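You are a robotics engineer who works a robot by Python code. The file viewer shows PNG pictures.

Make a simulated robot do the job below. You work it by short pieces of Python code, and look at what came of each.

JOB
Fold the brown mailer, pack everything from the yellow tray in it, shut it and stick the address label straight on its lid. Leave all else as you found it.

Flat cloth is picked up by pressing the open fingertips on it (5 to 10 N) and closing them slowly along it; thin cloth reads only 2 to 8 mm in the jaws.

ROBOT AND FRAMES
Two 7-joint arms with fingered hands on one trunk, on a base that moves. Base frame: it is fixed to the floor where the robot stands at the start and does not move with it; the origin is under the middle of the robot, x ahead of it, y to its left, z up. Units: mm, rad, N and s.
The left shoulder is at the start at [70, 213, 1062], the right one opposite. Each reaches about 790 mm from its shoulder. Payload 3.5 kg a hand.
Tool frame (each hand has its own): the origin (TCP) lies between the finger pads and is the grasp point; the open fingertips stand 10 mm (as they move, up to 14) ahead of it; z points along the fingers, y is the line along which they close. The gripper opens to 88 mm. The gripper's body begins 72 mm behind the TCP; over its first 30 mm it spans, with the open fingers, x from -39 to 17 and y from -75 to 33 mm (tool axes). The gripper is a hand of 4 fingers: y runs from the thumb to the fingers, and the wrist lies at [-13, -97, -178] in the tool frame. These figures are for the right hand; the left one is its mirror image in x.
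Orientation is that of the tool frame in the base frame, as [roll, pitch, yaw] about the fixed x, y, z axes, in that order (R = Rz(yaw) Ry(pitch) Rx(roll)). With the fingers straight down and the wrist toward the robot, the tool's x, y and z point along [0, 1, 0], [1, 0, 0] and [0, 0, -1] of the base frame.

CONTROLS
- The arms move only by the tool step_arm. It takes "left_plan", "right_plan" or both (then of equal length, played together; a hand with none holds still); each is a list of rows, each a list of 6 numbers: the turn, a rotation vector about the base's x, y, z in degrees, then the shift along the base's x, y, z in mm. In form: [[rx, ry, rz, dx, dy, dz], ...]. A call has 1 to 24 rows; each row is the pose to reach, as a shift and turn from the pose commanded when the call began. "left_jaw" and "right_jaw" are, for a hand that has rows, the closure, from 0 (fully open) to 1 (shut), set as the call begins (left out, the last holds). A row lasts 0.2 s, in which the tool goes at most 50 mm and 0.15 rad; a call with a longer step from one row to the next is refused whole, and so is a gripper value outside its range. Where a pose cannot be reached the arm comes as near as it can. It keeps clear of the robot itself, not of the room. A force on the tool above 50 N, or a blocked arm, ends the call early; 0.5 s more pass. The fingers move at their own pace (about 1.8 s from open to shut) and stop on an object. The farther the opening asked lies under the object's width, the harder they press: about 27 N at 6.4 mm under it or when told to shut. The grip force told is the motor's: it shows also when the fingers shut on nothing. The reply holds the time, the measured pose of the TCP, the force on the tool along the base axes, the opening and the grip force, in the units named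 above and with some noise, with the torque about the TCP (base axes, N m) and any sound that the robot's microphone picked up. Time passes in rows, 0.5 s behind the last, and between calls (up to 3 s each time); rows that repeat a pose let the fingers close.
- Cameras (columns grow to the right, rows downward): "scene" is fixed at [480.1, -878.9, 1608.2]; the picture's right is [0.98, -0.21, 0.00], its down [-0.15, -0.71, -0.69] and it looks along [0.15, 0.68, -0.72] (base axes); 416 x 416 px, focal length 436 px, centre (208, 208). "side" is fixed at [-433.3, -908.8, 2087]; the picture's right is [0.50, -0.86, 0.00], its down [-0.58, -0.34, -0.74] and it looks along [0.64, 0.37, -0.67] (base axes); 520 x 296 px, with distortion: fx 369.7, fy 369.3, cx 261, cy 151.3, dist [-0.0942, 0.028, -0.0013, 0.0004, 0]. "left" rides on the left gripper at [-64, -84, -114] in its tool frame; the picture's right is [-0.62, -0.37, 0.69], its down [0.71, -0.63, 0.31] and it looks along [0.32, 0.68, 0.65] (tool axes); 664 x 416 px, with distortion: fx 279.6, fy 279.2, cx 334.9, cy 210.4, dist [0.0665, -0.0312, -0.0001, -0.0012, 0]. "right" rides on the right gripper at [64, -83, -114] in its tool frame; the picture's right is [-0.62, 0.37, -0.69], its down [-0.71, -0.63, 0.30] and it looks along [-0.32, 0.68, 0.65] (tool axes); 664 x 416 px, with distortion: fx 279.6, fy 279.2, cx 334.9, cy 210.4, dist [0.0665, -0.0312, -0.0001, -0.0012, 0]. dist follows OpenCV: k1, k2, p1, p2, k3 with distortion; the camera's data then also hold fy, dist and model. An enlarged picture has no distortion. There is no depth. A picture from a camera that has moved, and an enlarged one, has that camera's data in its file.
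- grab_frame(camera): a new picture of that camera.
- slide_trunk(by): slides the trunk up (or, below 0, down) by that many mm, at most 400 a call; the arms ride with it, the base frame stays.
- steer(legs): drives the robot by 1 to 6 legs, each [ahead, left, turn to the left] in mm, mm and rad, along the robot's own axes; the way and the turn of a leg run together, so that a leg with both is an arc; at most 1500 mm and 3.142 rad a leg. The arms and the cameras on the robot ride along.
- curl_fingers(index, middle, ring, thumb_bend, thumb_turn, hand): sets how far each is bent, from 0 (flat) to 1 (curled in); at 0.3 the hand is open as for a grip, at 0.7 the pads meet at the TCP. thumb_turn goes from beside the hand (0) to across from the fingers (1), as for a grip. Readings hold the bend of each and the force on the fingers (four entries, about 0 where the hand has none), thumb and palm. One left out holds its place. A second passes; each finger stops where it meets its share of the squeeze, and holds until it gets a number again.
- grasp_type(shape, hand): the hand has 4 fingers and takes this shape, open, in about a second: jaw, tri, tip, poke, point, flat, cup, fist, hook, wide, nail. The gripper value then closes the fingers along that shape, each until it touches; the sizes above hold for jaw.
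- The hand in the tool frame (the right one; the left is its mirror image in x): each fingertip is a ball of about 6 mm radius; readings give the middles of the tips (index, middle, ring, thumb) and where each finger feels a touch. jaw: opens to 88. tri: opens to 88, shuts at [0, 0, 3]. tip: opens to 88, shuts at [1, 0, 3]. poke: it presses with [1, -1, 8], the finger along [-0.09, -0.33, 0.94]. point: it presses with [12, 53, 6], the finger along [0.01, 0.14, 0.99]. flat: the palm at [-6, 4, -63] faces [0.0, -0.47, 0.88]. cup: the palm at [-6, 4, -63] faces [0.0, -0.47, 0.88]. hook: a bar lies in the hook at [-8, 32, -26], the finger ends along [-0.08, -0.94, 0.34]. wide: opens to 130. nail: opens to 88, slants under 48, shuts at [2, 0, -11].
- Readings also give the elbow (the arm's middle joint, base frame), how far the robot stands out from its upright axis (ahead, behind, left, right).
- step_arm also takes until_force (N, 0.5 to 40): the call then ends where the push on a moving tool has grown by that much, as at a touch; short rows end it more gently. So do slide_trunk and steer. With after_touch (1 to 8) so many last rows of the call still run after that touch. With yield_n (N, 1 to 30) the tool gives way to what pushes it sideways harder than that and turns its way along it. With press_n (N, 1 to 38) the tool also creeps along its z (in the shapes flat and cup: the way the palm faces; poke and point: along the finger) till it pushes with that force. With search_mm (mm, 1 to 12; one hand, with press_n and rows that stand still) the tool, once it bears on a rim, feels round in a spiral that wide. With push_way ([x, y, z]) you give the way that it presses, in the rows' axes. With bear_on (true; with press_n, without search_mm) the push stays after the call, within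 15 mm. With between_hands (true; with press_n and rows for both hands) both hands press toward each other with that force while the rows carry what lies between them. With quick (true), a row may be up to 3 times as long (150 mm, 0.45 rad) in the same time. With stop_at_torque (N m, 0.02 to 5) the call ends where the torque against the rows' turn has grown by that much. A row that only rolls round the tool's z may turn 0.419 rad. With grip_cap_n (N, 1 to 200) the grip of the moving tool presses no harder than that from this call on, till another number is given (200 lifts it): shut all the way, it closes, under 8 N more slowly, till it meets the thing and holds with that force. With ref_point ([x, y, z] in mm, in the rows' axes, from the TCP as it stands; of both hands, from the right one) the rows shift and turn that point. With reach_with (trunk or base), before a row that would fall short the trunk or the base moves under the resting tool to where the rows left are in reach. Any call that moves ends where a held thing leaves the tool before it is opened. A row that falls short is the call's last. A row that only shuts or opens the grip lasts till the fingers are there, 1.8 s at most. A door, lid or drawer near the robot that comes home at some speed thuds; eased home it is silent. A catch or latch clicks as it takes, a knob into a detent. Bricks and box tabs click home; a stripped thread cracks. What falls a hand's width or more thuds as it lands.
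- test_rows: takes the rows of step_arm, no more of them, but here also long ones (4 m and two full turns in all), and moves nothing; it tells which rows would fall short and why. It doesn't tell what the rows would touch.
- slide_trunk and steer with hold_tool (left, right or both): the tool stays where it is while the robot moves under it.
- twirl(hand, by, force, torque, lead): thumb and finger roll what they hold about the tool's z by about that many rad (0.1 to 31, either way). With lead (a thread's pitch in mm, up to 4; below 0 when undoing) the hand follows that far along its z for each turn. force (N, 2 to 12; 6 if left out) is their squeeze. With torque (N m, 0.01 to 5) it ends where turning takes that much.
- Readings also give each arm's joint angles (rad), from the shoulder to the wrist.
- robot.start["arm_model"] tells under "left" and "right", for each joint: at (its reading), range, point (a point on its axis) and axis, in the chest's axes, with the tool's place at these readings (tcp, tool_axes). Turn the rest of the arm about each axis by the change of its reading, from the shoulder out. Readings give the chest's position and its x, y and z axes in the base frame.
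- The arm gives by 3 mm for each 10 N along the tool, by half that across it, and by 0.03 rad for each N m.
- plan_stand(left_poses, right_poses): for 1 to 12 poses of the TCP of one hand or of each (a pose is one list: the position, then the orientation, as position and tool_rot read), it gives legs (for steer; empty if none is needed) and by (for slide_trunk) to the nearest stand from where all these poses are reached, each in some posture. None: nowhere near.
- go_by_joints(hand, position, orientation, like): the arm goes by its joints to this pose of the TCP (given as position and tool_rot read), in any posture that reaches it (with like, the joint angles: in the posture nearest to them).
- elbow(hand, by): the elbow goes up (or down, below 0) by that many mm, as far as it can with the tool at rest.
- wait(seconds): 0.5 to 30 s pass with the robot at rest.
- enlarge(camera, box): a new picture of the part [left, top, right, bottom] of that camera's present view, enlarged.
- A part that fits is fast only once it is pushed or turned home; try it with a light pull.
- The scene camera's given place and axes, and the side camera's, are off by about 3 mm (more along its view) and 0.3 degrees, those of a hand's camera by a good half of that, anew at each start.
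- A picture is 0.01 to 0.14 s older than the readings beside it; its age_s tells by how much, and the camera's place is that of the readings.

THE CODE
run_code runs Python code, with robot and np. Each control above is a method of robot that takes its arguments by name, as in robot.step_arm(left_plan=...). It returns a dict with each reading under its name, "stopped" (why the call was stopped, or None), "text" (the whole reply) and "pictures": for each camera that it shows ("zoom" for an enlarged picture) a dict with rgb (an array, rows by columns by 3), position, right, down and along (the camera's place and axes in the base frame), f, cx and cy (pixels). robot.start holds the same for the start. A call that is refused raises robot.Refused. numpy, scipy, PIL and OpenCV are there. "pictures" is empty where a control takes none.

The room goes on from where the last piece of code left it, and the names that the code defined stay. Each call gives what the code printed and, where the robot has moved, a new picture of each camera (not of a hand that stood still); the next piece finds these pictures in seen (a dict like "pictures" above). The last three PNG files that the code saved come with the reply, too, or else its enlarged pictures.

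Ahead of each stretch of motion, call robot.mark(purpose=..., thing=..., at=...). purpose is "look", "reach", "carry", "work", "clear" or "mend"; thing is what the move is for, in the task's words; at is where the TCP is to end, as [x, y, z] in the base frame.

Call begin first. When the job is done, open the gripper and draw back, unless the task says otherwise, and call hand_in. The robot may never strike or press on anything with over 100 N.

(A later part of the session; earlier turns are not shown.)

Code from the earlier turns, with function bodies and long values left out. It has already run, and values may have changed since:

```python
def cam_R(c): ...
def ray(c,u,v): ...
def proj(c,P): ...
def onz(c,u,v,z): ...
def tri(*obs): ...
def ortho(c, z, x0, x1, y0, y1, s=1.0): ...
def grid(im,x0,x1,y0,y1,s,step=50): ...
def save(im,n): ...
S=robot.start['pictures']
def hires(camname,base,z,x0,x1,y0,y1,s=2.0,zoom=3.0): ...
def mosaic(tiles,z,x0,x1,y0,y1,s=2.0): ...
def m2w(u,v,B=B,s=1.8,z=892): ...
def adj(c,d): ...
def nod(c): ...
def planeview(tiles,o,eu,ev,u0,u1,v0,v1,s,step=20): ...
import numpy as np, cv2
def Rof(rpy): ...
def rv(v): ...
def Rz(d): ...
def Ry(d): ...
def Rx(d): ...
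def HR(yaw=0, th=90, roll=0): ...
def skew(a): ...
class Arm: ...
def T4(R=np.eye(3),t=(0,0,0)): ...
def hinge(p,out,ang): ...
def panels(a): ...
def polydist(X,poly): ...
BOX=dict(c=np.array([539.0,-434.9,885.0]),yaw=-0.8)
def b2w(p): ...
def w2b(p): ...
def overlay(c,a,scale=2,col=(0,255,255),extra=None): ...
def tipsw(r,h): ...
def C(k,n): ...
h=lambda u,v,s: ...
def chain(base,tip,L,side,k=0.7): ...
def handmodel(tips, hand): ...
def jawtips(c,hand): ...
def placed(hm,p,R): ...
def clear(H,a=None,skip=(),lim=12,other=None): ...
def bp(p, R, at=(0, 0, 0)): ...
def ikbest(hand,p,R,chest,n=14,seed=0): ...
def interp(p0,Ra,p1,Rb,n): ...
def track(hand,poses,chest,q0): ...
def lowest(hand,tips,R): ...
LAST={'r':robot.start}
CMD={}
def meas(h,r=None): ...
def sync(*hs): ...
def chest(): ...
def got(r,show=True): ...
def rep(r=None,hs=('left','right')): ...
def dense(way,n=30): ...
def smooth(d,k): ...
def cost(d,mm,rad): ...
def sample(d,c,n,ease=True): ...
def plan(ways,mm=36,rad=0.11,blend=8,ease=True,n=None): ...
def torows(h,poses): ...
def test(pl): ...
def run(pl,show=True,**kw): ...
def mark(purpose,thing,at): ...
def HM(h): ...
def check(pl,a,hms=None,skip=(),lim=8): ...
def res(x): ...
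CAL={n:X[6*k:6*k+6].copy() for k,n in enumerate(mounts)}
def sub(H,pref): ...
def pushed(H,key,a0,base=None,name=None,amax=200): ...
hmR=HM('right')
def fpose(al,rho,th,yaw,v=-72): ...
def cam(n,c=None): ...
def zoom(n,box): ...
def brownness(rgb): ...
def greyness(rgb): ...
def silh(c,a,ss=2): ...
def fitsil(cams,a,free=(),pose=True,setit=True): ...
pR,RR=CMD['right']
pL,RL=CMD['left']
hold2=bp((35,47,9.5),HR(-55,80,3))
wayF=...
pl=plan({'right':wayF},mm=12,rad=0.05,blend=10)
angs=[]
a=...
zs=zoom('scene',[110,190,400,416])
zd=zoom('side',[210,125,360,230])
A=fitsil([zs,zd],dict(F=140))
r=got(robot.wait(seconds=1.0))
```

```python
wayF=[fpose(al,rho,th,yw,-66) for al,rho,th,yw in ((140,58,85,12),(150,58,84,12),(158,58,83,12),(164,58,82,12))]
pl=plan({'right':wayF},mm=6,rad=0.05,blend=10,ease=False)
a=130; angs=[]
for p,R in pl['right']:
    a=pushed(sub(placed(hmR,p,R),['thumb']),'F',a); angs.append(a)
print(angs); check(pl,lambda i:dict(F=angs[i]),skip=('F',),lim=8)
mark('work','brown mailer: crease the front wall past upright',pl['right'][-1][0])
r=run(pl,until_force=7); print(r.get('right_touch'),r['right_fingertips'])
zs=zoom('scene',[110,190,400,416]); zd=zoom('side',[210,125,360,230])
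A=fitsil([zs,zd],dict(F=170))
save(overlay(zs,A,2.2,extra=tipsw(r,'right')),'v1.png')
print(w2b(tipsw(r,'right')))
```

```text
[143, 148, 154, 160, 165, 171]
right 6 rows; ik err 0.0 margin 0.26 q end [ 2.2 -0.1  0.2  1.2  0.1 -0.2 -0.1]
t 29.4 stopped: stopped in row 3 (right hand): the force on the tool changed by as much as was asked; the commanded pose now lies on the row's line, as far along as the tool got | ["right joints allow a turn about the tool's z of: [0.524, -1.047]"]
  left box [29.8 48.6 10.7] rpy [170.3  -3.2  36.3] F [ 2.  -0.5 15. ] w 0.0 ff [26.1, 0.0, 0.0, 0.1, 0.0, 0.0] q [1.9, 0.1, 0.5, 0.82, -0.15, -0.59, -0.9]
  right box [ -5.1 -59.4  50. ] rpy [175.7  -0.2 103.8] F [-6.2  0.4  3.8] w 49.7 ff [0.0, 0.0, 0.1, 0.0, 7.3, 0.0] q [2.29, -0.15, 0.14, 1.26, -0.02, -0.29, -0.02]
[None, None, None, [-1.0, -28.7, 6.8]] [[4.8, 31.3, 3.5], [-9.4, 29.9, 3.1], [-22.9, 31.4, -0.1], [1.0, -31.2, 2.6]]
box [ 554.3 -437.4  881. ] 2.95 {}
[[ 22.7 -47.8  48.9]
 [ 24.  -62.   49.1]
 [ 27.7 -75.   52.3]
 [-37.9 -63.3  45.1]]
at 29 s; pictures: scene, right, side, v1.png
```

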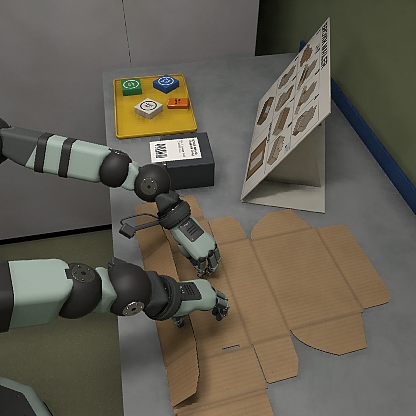

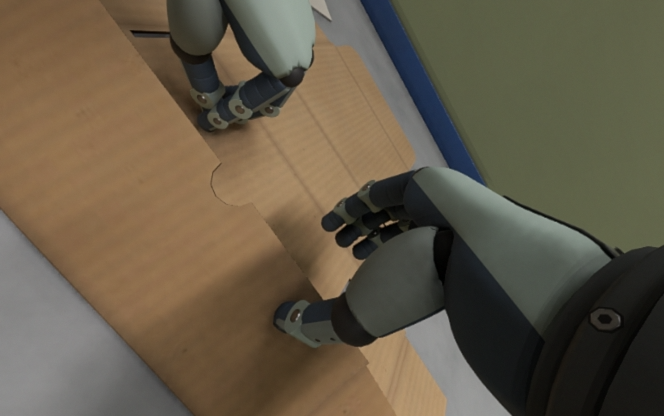

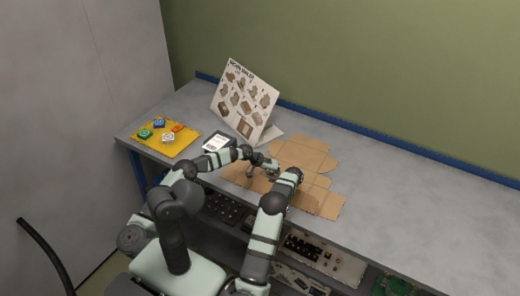

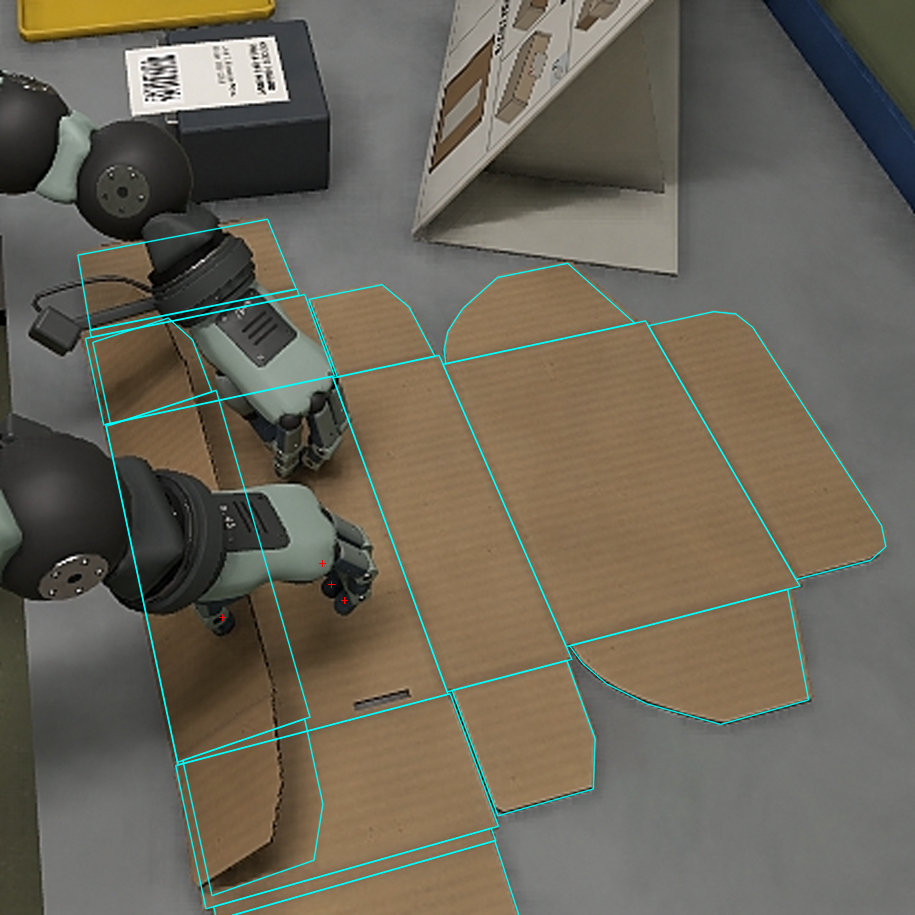

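```python
sync('right')
wayF=[fpose(al,rho,th,yw,-64) for al,rho,th,yw in ((120,61,86,12),(100,62,86,12),(80,63,86,12),(62,66,86,12),(50,72,86,12))]
pl=plan({'right':wayF},mm=16,rad=0.05,blend=10)
mark('clear','brown mailer: front wall',pl['right'][-1][0])
r=run(pl); print(r.get('right_touch'),r['right_fingertips'])
zs=zoom('scene',[110,190,400,416]); zd=zoom('side',[210,125,360,230])
A=fitsil([zs,zd],dict(F=75),free=('F',))
save(overlay(zs,A,2.2,extra=tipsw(r,'right')),'v1.png'); save(overlay(cam('right'),A,1.6),'v3.png')
```

```text
t 31.6 stopped: None | ["right joints allow a turn about the tool's z of: [0.349, -1.745]"]
  left box [29.5 49.8 11.4] rpy [170.3  -3.   36.3] F [ 0.8 -0.6 16.4] w 0.0 ff [27.2, 0.0, 0.1, 0.0, 0.0, 0.0] q [1.9, 0.1, 0.5, 0.82, -0.15, -0.58, -0.9]
  right box [-91.2 -57.1  55.8] rpy [175.2   0.2 105.1] F [ 0.4 -0.7  1.2] w 48.3 ff [0.0, 0.1, 0.1, 0.1, 0.0, 0.0] q [2.56, -0.15, 0.19, 1.73, -0.03, -0.07, -0.01]
None [[4.8, 31.3, 3.5], [-9.4, 29.9, 3.1], [-22.9, 31.4, -0.1], [-0.2, -30.6, 2.2]]
box [ 555.  -436.6  881. ] 2.82 {'F': 71.9}
at 32 s; pictures: scene, right, side, v1.png, v3.png
```

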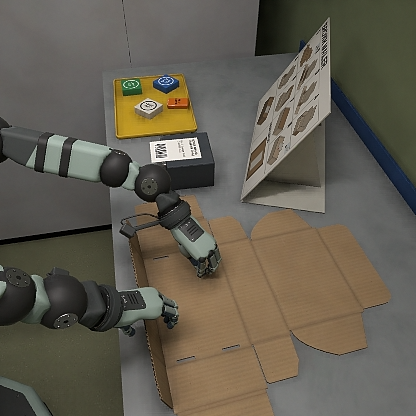

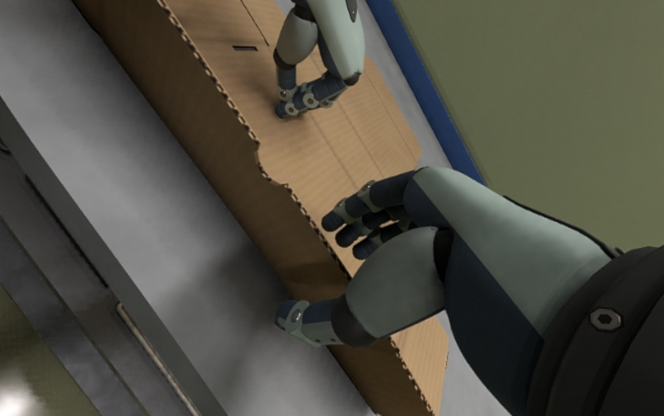

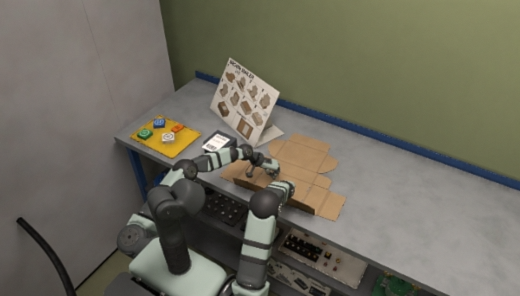

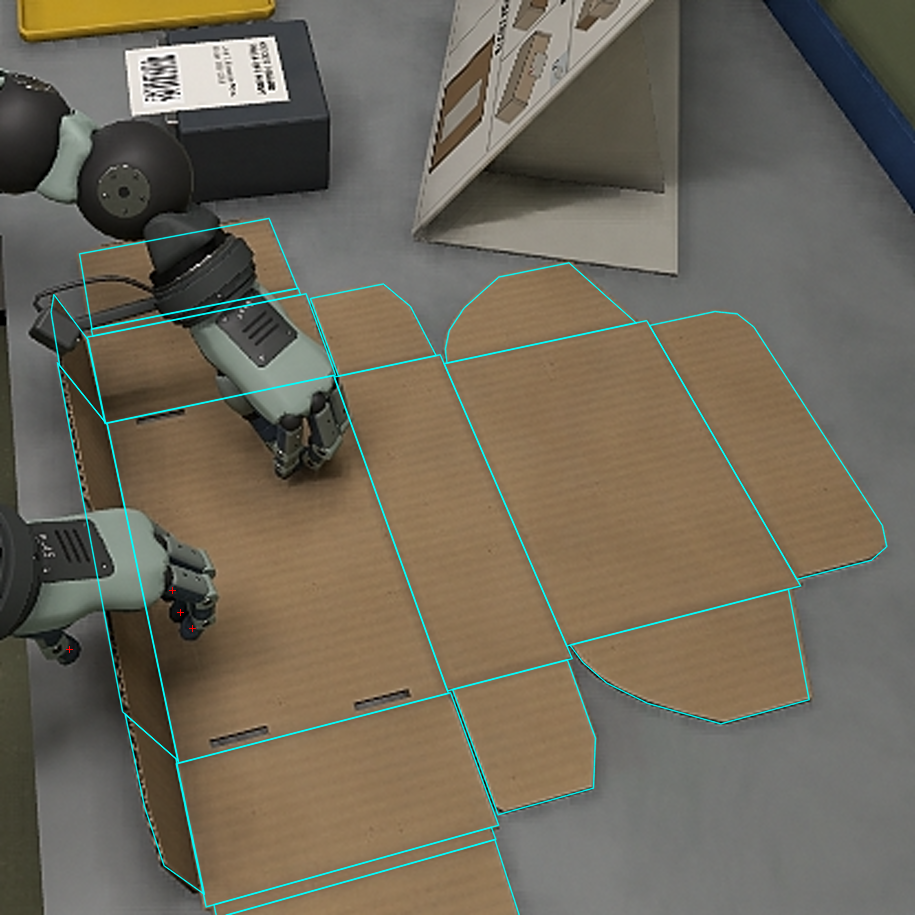

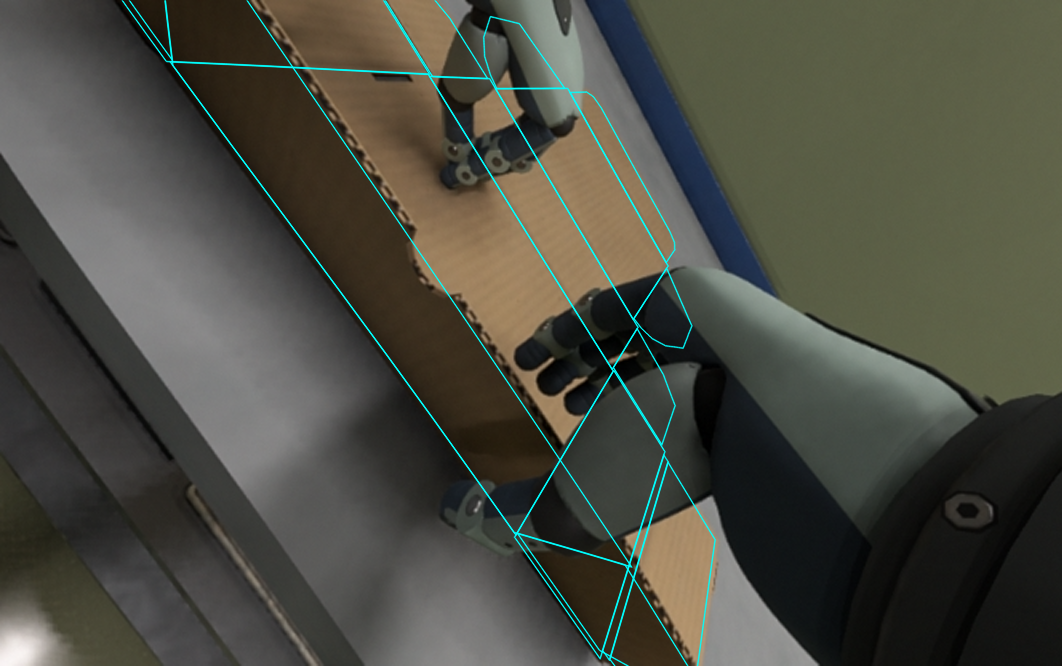

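```python
z1=robot.enlarge(camera='right',box=[250,65,360,135])
z2=robot.enlarge(camera='right',box=[265,285,375,355])
z3=robot.enlarge(camera='right',box=[305,190,415,260])
print(r['left_fingertips'],r['left_bend'],r.get('left_touch'))
```

```text
[[-4.5, 0.1, 1.9], [9.8, 1.0, 2.1], [23.0, 1.6, -0.4], [2.1, 2.2, 0.5]] [0.72, 0.72, 0.71, 0.74, 1.0] [[-5.4, 0.4, 4.0], None, None, None]
at 32 s; pictures: 117_zoom.png, 118_zoom.png, 119_zoom.png
```

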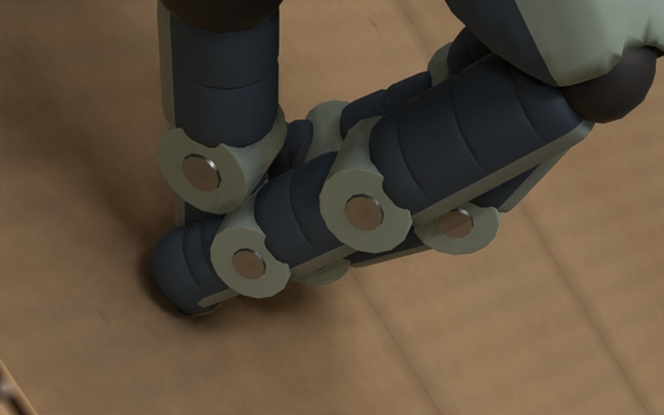

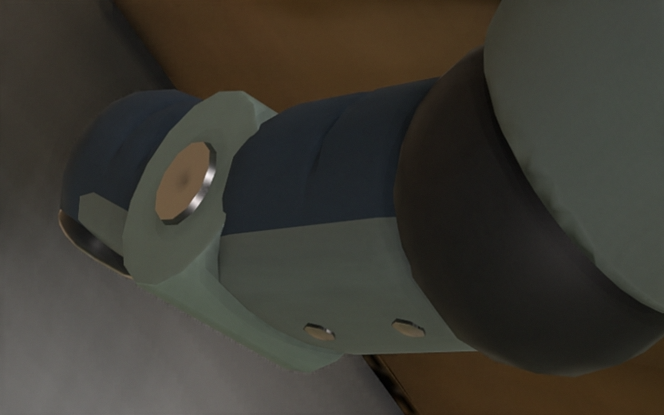

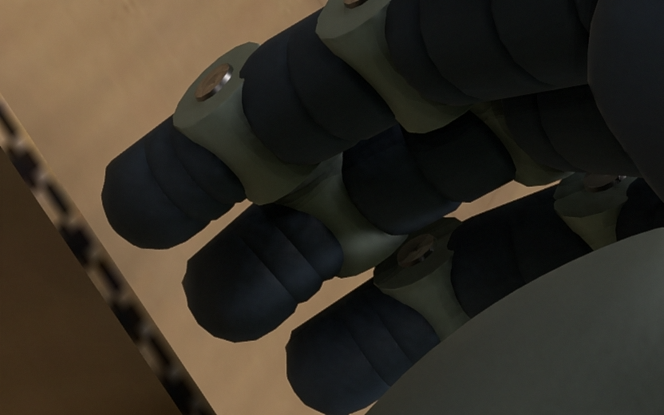

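```python
ft=(-5,88,-24)
cands={
 'L pinch':('left',*bp((-92,-60,52),HR(-12,78))),
 'L lift':('left',*bp((-90,-50,95),Rx(-9)@HR(-12,78))),
 'L hold':('left',*bp((-45,15,7),HR(-25,95),(0,50,3))),
 'R under':('right',*bp((130,-92,5),HR(72,100),ft)),
 'R 90':('right',*bp((100,-92,62),HR(75,100),ft)),
 'R 135':('right',*bp((50,-92,50),HR(75,100),ft)),
 'R earF':('right',*bp((-110,-170,45),HR(70,90))),
 'R side0':('right',*bp((-65,-230,8),HR(40,55),(0,-31,3))),
 'R side2':('right',*bp((0,-113,25),HR(90,90))),
}
for x0 in (-60,-30,0,30):
  for dz in (0,100,200):
    ch=np.array([x0+1.5,-430,1062+dz]); out=[]
    for k,(hd,p,R) in cands.items():
        o=track(hd,interp(CMD[hd][0]+[x0+120,0,dz],CMD[hd][1],p,R,8),ch,LAST['r'][hd+'_joint angles'])[-1]
        out.append('%s %s'%(k,'%.2f'%o[3] if o[1]<1 and o[2]<0.5 else 'x%d'%o[1]))
    print(x0,dz,' | '.join(out))
```

```text
-60 0 L pinch 0.24 | L lift 0.39 | L hold 0.48 | R under x52 | R 90 x33 | R 135 0.43 | R earF 0.48 | R side0 0.57 | R side2 0.51
-60 100 L pinch 0.20 | L lift 0.34 | L hold 0.44 | R under x59 | R 90 x30 | R 135 0.42 | R earF 0.67 | R side0 0.42 | R side2 0.41
-60 200 L pinch 0.19 | L lift 0.33 | L hold 0.41 | R under x78 | R 90 x46 | R 135 x2 | R earF 0.65 | R side0 0.31 | R side2 x5
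-30 0 L pinch 0.23 | L lift 0.39 | L hold 0.50 | R under x25 | R 90 x8 | R 135 0.61 | R earF 0.40 | R side0 0.57 | R side2 0.62
-30 100 L pinch 0.17 | L lift 0.32 | L hold 0.45 | R under x30 | R 90 x5 | R 135 0.59 | R earF 0.66 | R side0 0.41 | R side2 0.58
-30 200 L pinch 0.17 | L lift 0.31 | L hold 0.42 | R under x52 | R 90 x19 | R 135 0.57 | R earF 0.66 | R side0 0.28 | R side2 0.50
0 0 L pinch 0.22 | L lift 0.38 | L hold 0.48 | R under 0.25 | R 90 0.58 | R 135 0.60 | R earF 0.32 | R side0 0.52 | R side2 0.61
0 100 L pinch 0.14 | L lift 0.29 | L hold 0.45 | R under x3 | R 90 0.59 | R 135 0.57 | R earF 0.58 | R side0 0.40 | R side2 0.57
0 200 L pinch 0.14 | L lift 0.27 | L hold 0.41 | R under x27 | R 90 0.33 | R 135 0.56 | R earF 0.67 | R side0 0.25 | R side2 0.55
30 0 L pinch 0.20 | L lift 0.34 | L hold 0.37 | R under 0.59 | R 90 0.61 | R 135 0.59 | R earF 0.24 | R side0 0.41 | R side2 0.60
30 100 L pinch 0.09 | L lift 0.24 | L hold 0.40 | R under 0.57 | R 90 0.58 | R 135 0.56 | R earF 0.45 | R side0 0.39 | R side2 0.55
30 200 L pinch 0.09 | L lift 0.21 | L hold 0.40 | R under 0.21 | R 90 0.56 | R 135 0.54 | R earF 0.59 | R side0 0.23 | R side2 0.53
at 32 s; pictures: none, as the robot has not moved
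```

```python
ft=(8,88,-24)
cands={
 'L pinch':('left',*bp((-92,-60,52),HR(0,78))),
 'L pinch82':('left',*bp((-92,-60,52),HR(0,83))),
 'L pinch-80':('left',*bp((-92,-80,52),HR(0,78))),
 'L lift':('left',*bp((-90,-50,95),Rx(-9)@HR(0,78))),
 'L hold':('left',*bp((-45,15,7),HR(-25,95),(0,50,3))),
 'R under':('right',*bp((115,-88,5),HR(75,102),ft)),
 'R under82':('right',*bp((115,-88,5),HR(82,102),ft)),
}
for x0,y0 in ((20,-430),(35,-430),(50,-430),(35,-400),(50,-400),(50,-460)):
  for dz in (-40,0,50):
    ch=np.array([x0+1.5,y0,1062+dz]); out=[]
    for k,(hd,p,R) in cands.items():
        o=track(hd,interp(CMD[hd][0]+[x0+120,0,dz],CMD[hd][1],p,R,8),ch,LAST['r'][hd+'_joint angles'])[-1]
        out.append('%s %s'%(k,'%.2f'%o[3] if o[1]<1 and o[2]<0.5 else 'x%d'%o[1]))
    print(x0,y0,dz,' | '.join(out))
print('base rim',[onz(adj(S['scene'],CAL['scene']),98,330,z) for z in (100,200,300)], tri((adj(S['scene'],CAL['scene']),40,265),(adj(S['side'],CAL['side']),165,265)))
```

```text
20 -430 -40 L pinch 0.15 | L pinch82 0.18 | L pinch-80 0.10 | L lift 0.27 | L hold 0.35 | R under 0.47 | R under82 x3
20 -430 0 L pinch 0.11 | L pinch82 0.14 | L pinch-80 0.06 | L lift 0.27 | L hold 0.40 | R under 0.51 | R under82 0.16
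20 -430 50 L pinch 0.05 | L pinch82 0.09 | L pinch-80 0.02 | L lift 0.21 | L hold 0.41 | R under 0.48 | R under82 x1
35 -430 -40 L pinch 0.15 | L pinch82 0.18 | L pinch-80 0.10 | L lift 0.25 | L hold 0.32 | R under 0.59 | R under82 0.39
35 -430 0 L pinch 0.10 | L pinch82 0.13 | L pinch-80 0.05 | L lift 0.27 | L hold 0.35 | R under 0.58 | R under82 0.43
35 -430 50 L pinch 0.03 | L pinch82 0.08 | L pinch-80 0.02 | L lift 0.20 | L hold 0.35 | R under 0.56 | R under82 0.40
50 -430 -40 L pinch 0.14 | L pinch82 0.18 | L pinch-80 0.09 | L lift 0.22 | L hold 0.30 | R under 0.58 | R under82 0.59
50 -430 0 L pinch 0.09 | L pinch82 0.13 | L pinch-80 0.04 | L lift 0.26 | L hold 0.29 | R under 0.57 | R under82 0.58
50 -430 50 L pinch 0.02 | L pinch82 0.06 | L pinch-80 0.02 | L lift 0.18 | L hold 0.30 | R under 0.56 | R under82 0.57
35 -400 -40 L pinch 0.07 | L pinch82 0.10 | L pinch-80 0.02 | L lift 0.24 | L hold 0.36 | R under 0.64 | R under82 0.34
35 -400 0 L pinch 0.03 | L pinch82 0.06 | L pinch-80 0.02 | L lift 0.19 | L hold 0.41 | R under 0.63 | R under82 0.37
35 -400 50 L pinch 0.02 | L pinch82 0.02 | L pinch-80 x2 | L lift 0.13 | L hold 0.40 | R under 0.62 | R under82 0.35
50 -400 -40 L pinch 0.07 | L pinch82 0.10 | L pinch-80 0.02 | L lift 0.24 | L hold 0.34 | R under 0.63 | R under82 0.59
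50 -400 0 L pinch 0.02 | L pinch82 0.05 | L pinch-80 0.02 | L lift 0.19 | L hold 0.36 | R under 0.62 | R under82 0.61
50 -400 50 L pinch 0.02 | L pinch82 0.02 | L pinch-80 x4 | L lift 0.12 | L hold 0.36 | R under 0.61 | R under82 0.59
50 -460 -40 L pinch 0.21 | L pinch82 0.25 | L pinch-80 0.16 | L lift 0.18 | L hold 0.25 | R under 0.53 | R under82 0.54
50 -460 0 L pinch 0.15 | L pinch82 0.20 | L pinch-80 0.11 | L lift 0.26 | L hold 0.24 | R under 0.52 | R under82 0.53
50 -460 50 L pinch 0.07 | L pinch82 0.13 | L pinch-80 0.03 | L lift 0.24 | L hold 0.24 | R under 0.51 | R under82 0.52
base rim [array([257.1, -17.2, 100. ]), array([272.1, -74.3, 200. ]), array([ 287.1, -131.5,  300. ])] (array([147.7, -16.9, 499.3]), [25.9, 25.9])
at 32 s; pictures: none, as the robot has not moved
```

```python
sync()
AF=dict(F=73.5)
DR=np.array([155,-22,0.])
pr,Rr=bp((112,-222,62),HR(75,102),ft); pr=pr-DR
pR,RR=CMD['right']; pL,RL=CMD['left']
overL=bp((-98,-58,100),HR(0,78))
wR=[(pR+[2,-12,38],RR),bp((-80,-150,105),HR(35,92)),(pr,Rr)]
wL=[(pL+[0,0,40],RL),bp((0,35,100),HR(-40,80)),overL]
pl=plan({'right':wR,'left':wL},blend=14,mm=28,rad=0.1)
hmL=handmodel(jawtips(0.5,'left'),'left')
check(pl,AF,{'left':hmL},lim=8); t=test(pl)
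```

```text
right 13 rows; ik err 0.0 margin 0.30 q end [ 1.9  0.4  0.3  0.4 -0.4 -1.5 -1.2]
left 13 rows; ik err 0.0 margin 0.12 q end [ 2.4 -0.3  0.9  1.3  1.  -0.1  0.1]
test: every row is in reach
left fingertips at the last pose, as now bent (base frame): [[456.0, -504.0, 965.0], [457.0, -489.0, 966.0], [457.0, -476.0, 968.0], [458.0, -497.0, 968.0]]
right fingertips at the last pose, as now bent (base frame): [[512.0, -693.0, 927.0], [525.0, -697.0, 928.0], [539.0, -698.0, 931.0], [504.0, -753.0, 942.0]]
at 32 s; pictures: scene, side
```

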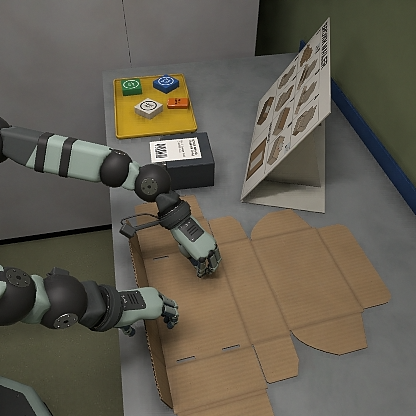

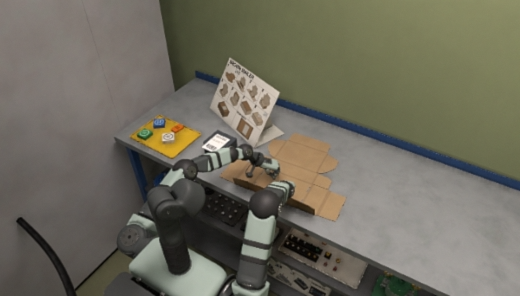

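```python
mark('reach','brown mailer: front wall (left) and back wall (right)',overL[0])
r=run(pl,left_jaw=0.55)
r=got(robot.steer(legs=[[155,-22,0]],hold_tool='left')); sync(); print(r['robot x, y, heading'],r['left_fingertips'])
r=got(robot.curl_fingers(hand='right',index=0,middle=0,ring=0,thumb_bend=1,thumb_turn=1)); print(r['right_fingertips'],r['right_bend'])
```

```text
t 36.0 stopped: None | ["left joints allow a turn about the tool's z of: [2.269, -0.175]", "right joints allow a turn about the tool's z of: [2.443, 0.0]"]
  left box [-100.2  -57.8   86.3] rpy [169.2   0.4  92.6] F [ 0.1 -0.1  0.2] w 37.9 ff [0.1, 0.0, 0.1, 0.0, 0.0, 0.0] q [2.26, -0.19, 1.06, 1.36, 1.1, 0.04, 0.05]
  right box [ -54.1 -286.7   55.9] rpy [-167.9   -0.2  167.9] F [-0.6 -0.8  0.7] w 48.3 ff [0.0, 0.1, 0.0, 0.0, 0.1, 0.0] q [1.91, 0.35, 0.31, 0.46, -0.26, -1.46, -1.32]
t 39.8 stopped: None | []
  left box [-103.4  -59.7   87.3] rpy [169.1   0.3  92.5] F [-0.2  0.   0.4] w 37.9 ff [0.0, 0.0, 0.0, 0.1, 0.0, 0.0] q [2.44, -0.11, 1.34, 2.03, 1.37, 0.06, 0.6]
  right box [  96.7 -317.3   56.9] rpy [-167.9   -0.2  167.8] F [ 0.4 -1.1  0.5] w 48.3 ff [0.1, 0.0, 0.0, 0.0, 0.1, 0.1] q [1.91, 0.35, 0.31, 0.46, -0.26, -1.46, -1.32]
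[33.4, -450.7, -0.004] [[-5.3, 25.5, 3.7], [8.4, 25.8, 3.3], [22.8, 27.5, -0.2], [0.9, -26.5, 2.9]]
t 41.1 stopped: None | []
  left box [-103.2  -58.8   86.7] rpy [169.1   0.3  92.5] F [-1.2 -0.1 -1. ] w 37.9 ff [0.1, 0.0, 0.0, 0.0, 0.0, 0.0] q [2.44, -0.11, 1.34, 2.03, 1.37, 0.06, 0.6]
  right box [  97.3 -317.    55.5] rpy [-168.    -0.2  167.8] F [-0.2  0.6 -0.2] w 29.2 ff [0.0, 0.1, 0.0, 0.0, 0.1, 0.0] q [1.91, 0.35, 0.31, 0.46, -0.26, -1.46, -1.32]
[[8.5, 69.4, -10.1], [-8.9, 78.7, -9.3], [-26.9, 76.8, -15.7], [12.6, 29.5, -28.4]] [0.11, 0.09, 0.05, 1.0, 0.61]
at 41 s; pictures: scene, right, left, side
```

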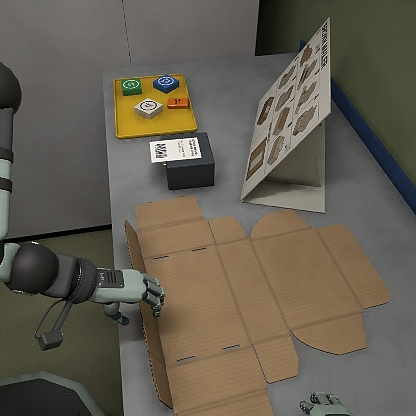

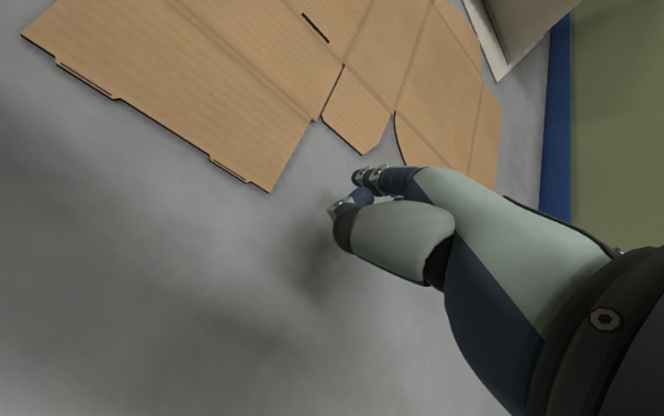

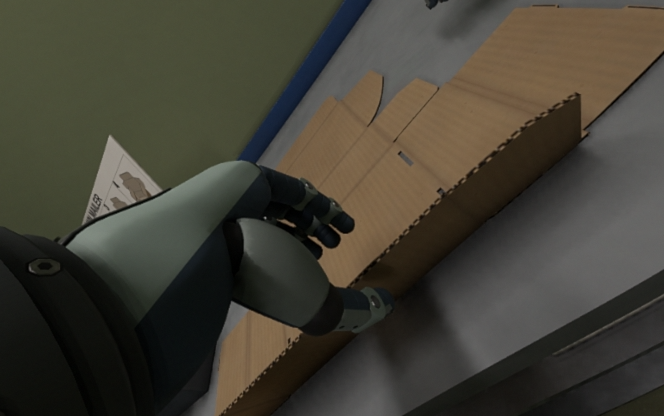

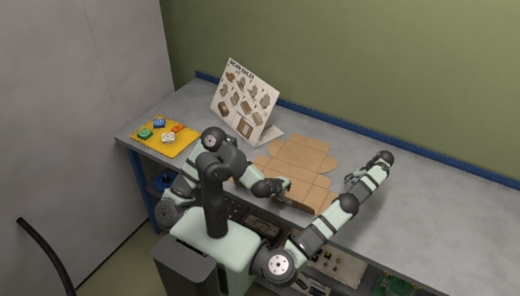

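```python
g=robot.grab_frame(camera='right'); print(g['text'])
r=got(robot.wait(seconds=0.5)); sync(); print(r['right_fingertips'],r['right_bend'])
zs=zoom('scene',[110,190,400,416]); zd=zoom('side',[210,125,360,230]); cl=cam('left'); cr=cam('right')
A=fitsil([zs,zd],dict(F=73),free=('F',))
save(overlay(zs,A,2.2,extra=tipsw(r,'left')),'v1.png'); save(overlay(cl,A,1.6),'v2.png'); save(overlay(cr,A,1.6,extra=tipsw(r,'right')),'v3.png')
```

```text
taken
t 41.6 stopped: None | []
  left box [-103.1  -58.8   86.6] rpy [169.1   0.3  92.5] F [ 0.4  0.  -0.5] w 37.9 ff [0.0, 0.1, 0.1, 0.0, 0.0, 0.0] q [2.44, -0.11, 1.34, 2.03, 1.37, 0.06, 0.6]
  right box [  97.3 -317.1   55.5] rpy [-168.    -0.2  167.8] F [0.2 0.7 0.5] w 32.6 ff [0.1, 0.0, 0.0, 0.1, 0.1, 0.1] q [1.91, 0.35, 0.31, 0.46, -0.26, -1.46, -1.32]
[[8.6, 73.0, -11.5], [-8.7, 86.6, -14.5], [-27.4, 82.4, -19.6], [20.0, 30.0, -30.1]] [0.07, 0.02, 0.0, 1.0, 0.36]
box [ 555.3 -436.7  881. ] 2.87 {'F': 69.3}
at 42 s; pictures: scene, right, side, v1.png, v2.png, v3.png
```

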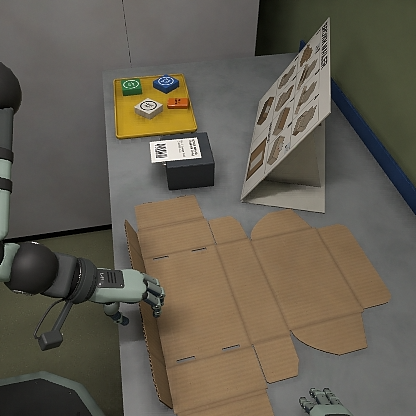

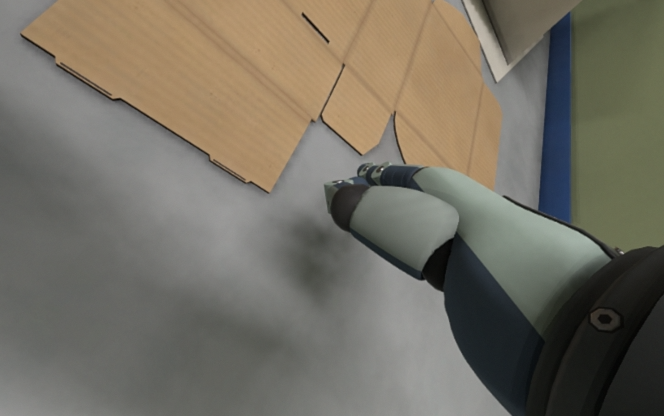

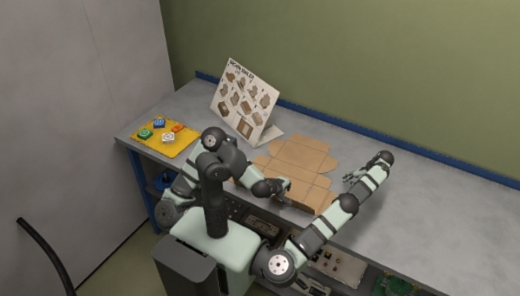

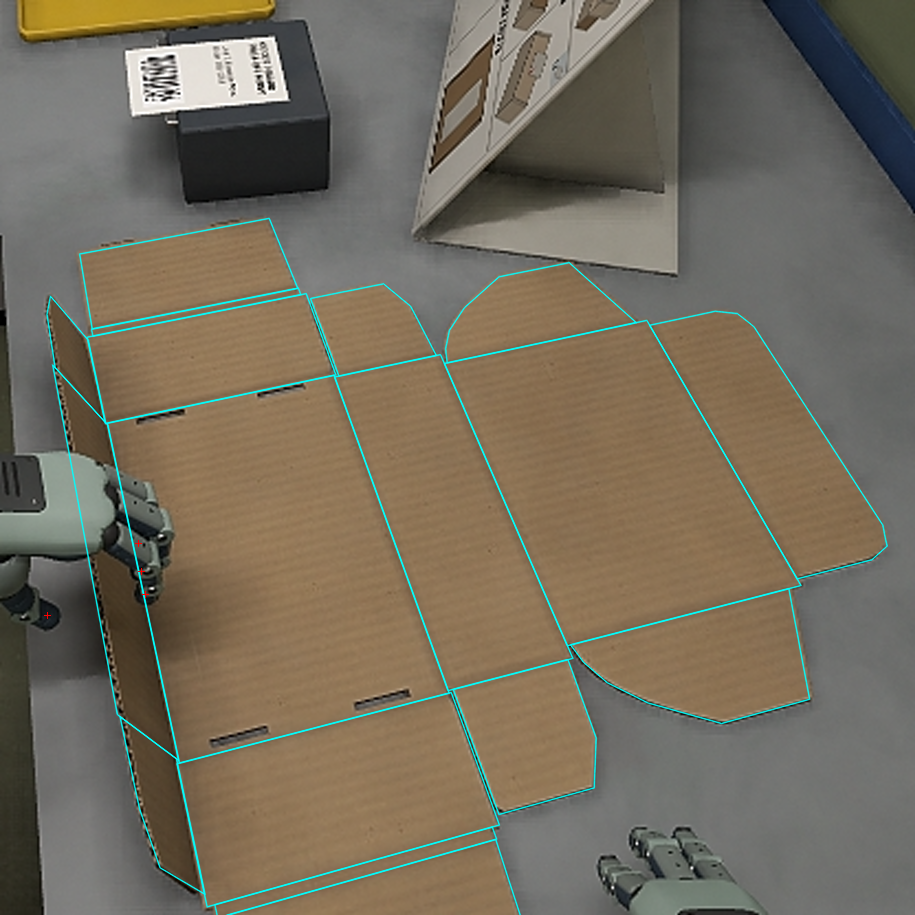

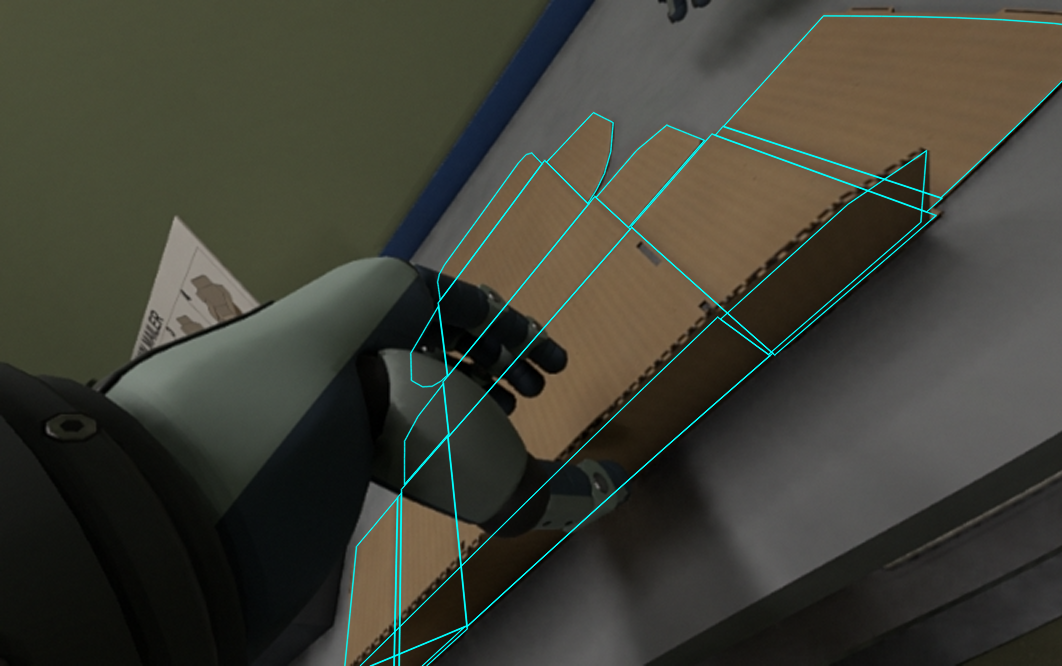

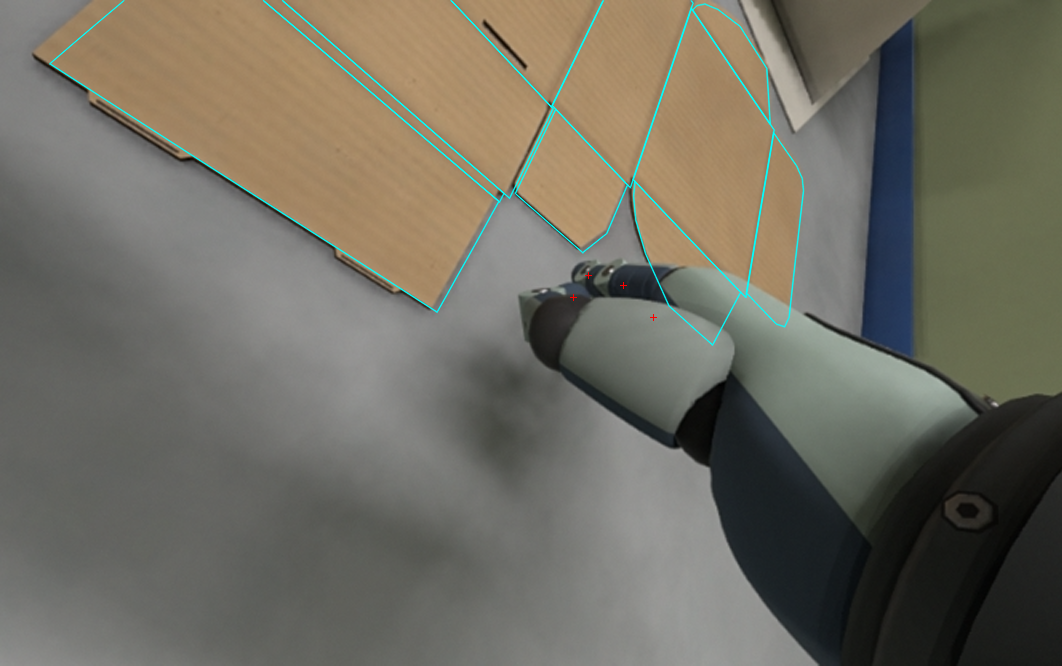

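```python
def toolray(c,h,u,v):
    o,w=ray(c,u,v); p,R=meas(h); return R.T@(o-p),R.T@w
o,w=toolray(cr,'right',347,207); cmc=np.array([3,-23,-80.])
for t in np.arange(70,150,10): 
    P=o+w*t; print(t,P,round(np.linalg.norm(P-cmc),1))
o2,w2=toolray(cr,'right',335,190)
for t in np.arange(100,180,10): 
    P=o2+w2*t; print('IP',t,P,round(np.linalg.norm(P-[20,30,-30]),1))
AF=dict(F=72)
pin=bp((-93.5,-58,50),HR(0,77))
def about(pose,pt,Rb,sh=(0,0,0)):
    # turn (box axes) about a box-frame point, then shift (box axes)
    Z=Rz(BOX['yaw']); Rw=Z@Rb@Z.T; c=b2w(pt); return c+Rw@(pose[0]-c)+Z@np.array(sh,float),Rw@pose[1]
lift=about(pin,(0,125,0),Rx(-10),(0,0,8))
pl=plan({'left':[pin,lift]},blend=0,mm=12,rad=0.05); t=test(pl); print(w2b(lift[0]))
o=track('left',pl['left'],chest(),LAST['r']['left_joint angles']); print([round(k[3],2) for k in o])
```

```text
70 [ 42.6 -35.3 -71.4] 42.4
80 [ 39.2 -28.2 -65.2] 39.4
90 [ 35.7 -21.2 -59. ] 38.9
100 [ 32.3 -14.1 -52.8] 40.9
110 [ 28.9  -7.  -46.6] 45.1
120 [ 25.4   0.  -40.4] 51.0
130 [ 22.    7.1 -34.2] 58.0
140 [ 18.6  14.1 -28.1] 65.7
IP 100 [ 39.3 -12.  -51.8] 51.1
IP 110 [ 36.6  -4.7 -45.5] 41.5
IP 120 [ 33.9   2.6 -39.2] 32.1
IP 130 [ 31.1   9.9 -32.9] 23.2
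IP 140 [ 28.4  17.1 -26.6] 15.7
IP 150 [ 25.7  24.4 -20.3] 12.5
IP 160 [ 23.   31.7 -14. ] 16.3
IP 170 [20.2 39.  -7.8] 24.0
test: every row is in reach
left fingertips at the last pose, as now bent (base frame): [[489.0, -490.0, 973.0], [489.0, -476.0, 972.0], [489.0, -462.0, 972.0], [439.0, -490.0, 962.0]]
[-93.5 -46.5  89. ]
[np.float64(0.15), np.float64(0.18), np.float64(0.2), np.float64(0.22), np.float64(0.25), np.float64(0.27), np.float64(0.28)]
at 42 s; pictures: scene, side
```

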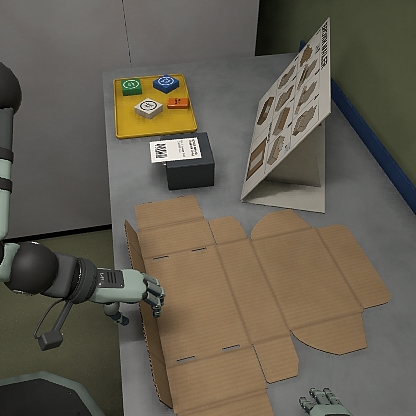

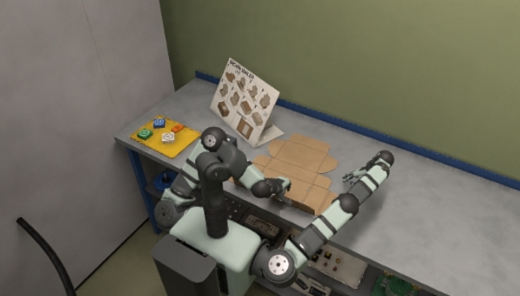

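```python
def flatmodel(tips):
    X_,r_,n_=handmodel(tips,'right'); k=np.array([not s.startswith('thumb') for s in n_]); S_=[]
    ch=[((8,-23,-80),13),((30,-8,-47),10),((27,18,-24),8),(tuple(tips[3]),6.5)]
    for i in range(3):
        for t in np.linspace(0,1,7): S_.append((*(np.array(ch[i][0])*(1-t)+np.array(ch[i+1][0])*t),ch[i][1]*(1-t)+ch[i+1][1]*t,'thumb%d'%(i+1)))
    return np.vstack([X_[k],[s[:3] for s in S_]]),np.r_[r_[k],[s[3] for s in S_]],np.r_[n_[k],[s[4] for s in S_]]
tipsF=np.array(LAST['r']['right_fingertips']); hmF=flatmodel(tipsF); fm=tipsF[1]; fi=tipsF[0]
preU=bp((137,-218,12),HR(81,90),fm)
pl=plan({'left':[pin],'right':[preU]},mm=14,rad=0.07)
check(pl,AF,{'right':hmF},lim=6)
mark('reach','brown mailer: front wall, to tilt the blank',pin[0])
r=run(pl)
r=got(robot.step_arm(left_plan=[[0]*6],left_jaw=1.0)); print(r['left_fingertips'],r.get('left_touch'))
```

```text
left 5 rows; ik err 0.0 margin 0.15 q end [ 2.5 -0.2  1.2  2.   1.2  0.1  0.7]
right 5 rows; ik err 14.5 margin 0.12 q end [ 1.6  0.3  0.6  0.2 -0.  -1.6 -1.7]
   4 {'table': ('index3', 5.5)}
t 43.3 stopped: None | ['right hand out of reach, approached as far as the arm can: row 3 (row 3: the arm is stretched; short by 8.0 mm and 0.035 rad)', "left joints allow a turn about the tool's z of: [3.142, -0.175]", "right joints allow a turn about the tool's z of: [0.0, 0.0]"]
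  left box [-98.1 -57.1  62.3] rpy [167.8   0.1  92.4] F [ 0.  -0.4 -0.2] w 37.9 ff [0.1, 0.0, 0.0, 0.0, 0.0, 0.0] q [2.48, -0.18, 1.23, 2.06, 1.26, 0.11, 0.67]
  right box [ 105.3 -309.1   26.1] rpy [-173.7   -0.1  170.7] F [ 1.   0.5 -0.6] w 39.5 ff [0.1, 0.0, 0.0, 0.1, 0.1, 0.1] q [1.73, 0.32, 0.49, 0.22, -0.05, -1.56, -1.58]
t 45.2 stopped: None | ["left joints allow a turn about the tool's z of: [3.142, -0.175]"]
  left box [-97.8 -57.1  62.2] rpy [167.8   0.   92.4] F [ 0.1 -0.8  0.7] w 0.0 ff [14.6, 2.0, 3.6, 0.0, 20.1, 0.0] q [2.47, -0.18, 1.23, 2.06, 1.26, 0.1, 0.67]
  right box [ 105.4 -309.2   25.8] rpy [-173.7   -0.1  170.7] F [-0.6  0.8  0.3] w 40.2 ff [0.0, 0.1, 0.0, 0.1, 0.1, 0.0] q [1.73, 0.32, 0.49, 0.22, -0.05, -1.56, -1.58]
[[-4.9, 1.2, 2.8], [9.5, 2.6, 1.7], [23.0, 2.3, 2.0], [0.4, -8.6, 3.4]] [[-5.2, -2.2, 3.5], [9.1, -2.1, 2.1], [22.6, -2.0, 1.7], [-0.1, -5.3, 2.2]]
at 45 s; pictures: scene, right, left, side
```

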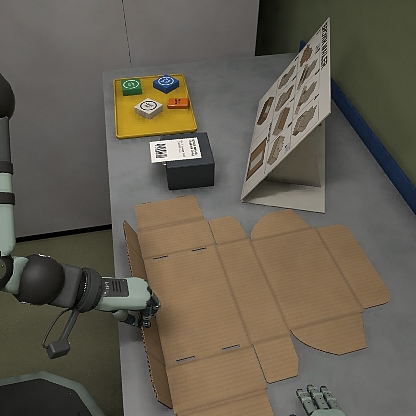

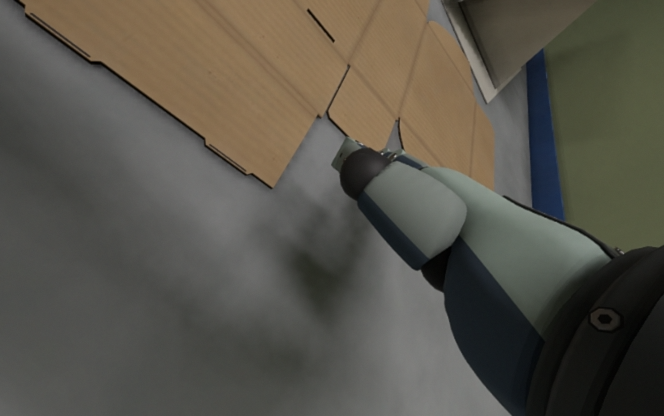

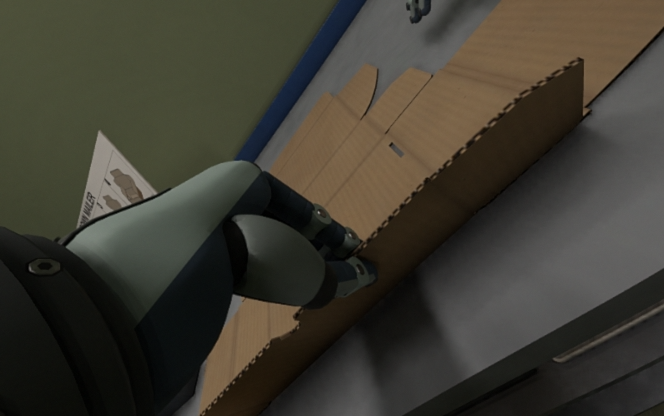

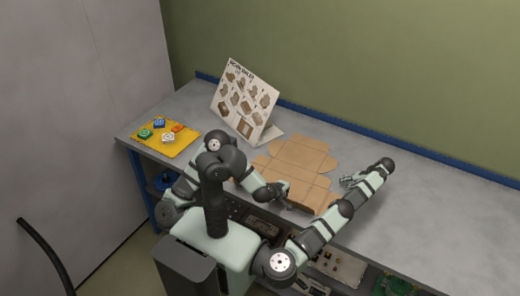

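```python
lib5=r'''
def run(pl,show=True,**kw):
    n=len(next(iter(pl.values()))); k=int(np.ceil(n/24)); cuts=np.round(np.linspace(0,n,k+1)).astype(int)
    for a,b in zip(cuts[:-1],cuts[1:]):
        r=robot.step_arm(**{h+'_plan':torows(h,v[a:b]) for h,v in pl.items()},**kw); got(r,False)
        short='out of reach' in r['text'] or 'short by' in r['text']
        if r['stopped'] or short or 'press_n' in kw or 'yield_n' in kw: sync(*pl.keys())
        else:
            for h,v in pl.items(): CMD[h]=v[b-1]
        if r['stopped'] or short: break
    if show: rep(r)
    r['ok']=not(r['stopped'] or short)
    return r
def test(pl):
    n=len(next(iter(pl.values()))); idx=np.unique(np.round(np.linspace(0,n-1,min(n,24))).astype(int))
    r=robot.test_rows(**{h+'_plan':torows(h,[v[i] for i in idx]) for h,v in pl.items()}); t=r['text'].split('\n')[0]; print('test:',t); return 'every row is in reach' in t
def rep(r=None,hs=('left','right')):
    r=r or LAST['r']; first=r['text'].split('\n')
    print('t',r.get('clock'),'stopped:',r['stopped'],'|',[l for l in first if (':' not in l[:34] or 'sound' in l or 'heard' in l) and 'joints allow' not in l and not l.startswith('stopped')])
    for h in hs:
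        p,R=meas(h,r); print(' ',h,'box',w2b(p),'rpy',np.degrees(r[h+'_tool_rot']),'F',np.array(r[h+'_ft_force']),'w',r[h+'_gripper_width'],'ff',r[h+'_finger forces'],'q',np.round(r[h+'_joint angles'],2).tolist())
'''
open('lib5.py','w').write(lib5); exec(lib5)
sync(); pinL=CMD['left']
lift=about(pinL,(0,125,0),Rx(-10),(-15,0,8))
pl=plan({'left':[lift]},mm=8,rad=0.03)
assert test(pl)
mark('work','brown mailer: tilt the blank so that the back wall leaves the table',lift[0])
r=run(pl); print(r['left_fingertips'],r['left_wrist_torque'])
```

```text
test: every row is in reach
t 47.5 stopped: None | []
  left box [-114.6  -43.8  102.7] rpy [167.8  10.1  92.6] F [ 0.6 -1.  -0.8] w 0.0 ff [16.3, 3.8, 5.0, 0.0, 25.8, 0.1] q [2.6, -0.0, 1.26, 2.23, 1.16, 0.11, 0.79]
  right box [ 105.2 -309.3   26. ] rpy [-173.7   -0.1  170.7] F [ 0.5  0.3 -0.2] w 39.9 ff [0.0, 0.0, 0.0, 0.0, 0.0, 0.1] q [1.72, 0.31, 0.5, 0.2, -0.04, -1.57, -1.6]
[[-5.1, 2.2, 2.3], [9.8, 1.5, 2.0], [21.2, 1.3, -0.5], [-1.3, -6.2, 3.0]] [0.07, -0.04, -0.06]
at 48 s; pictures: scene, left, side
```

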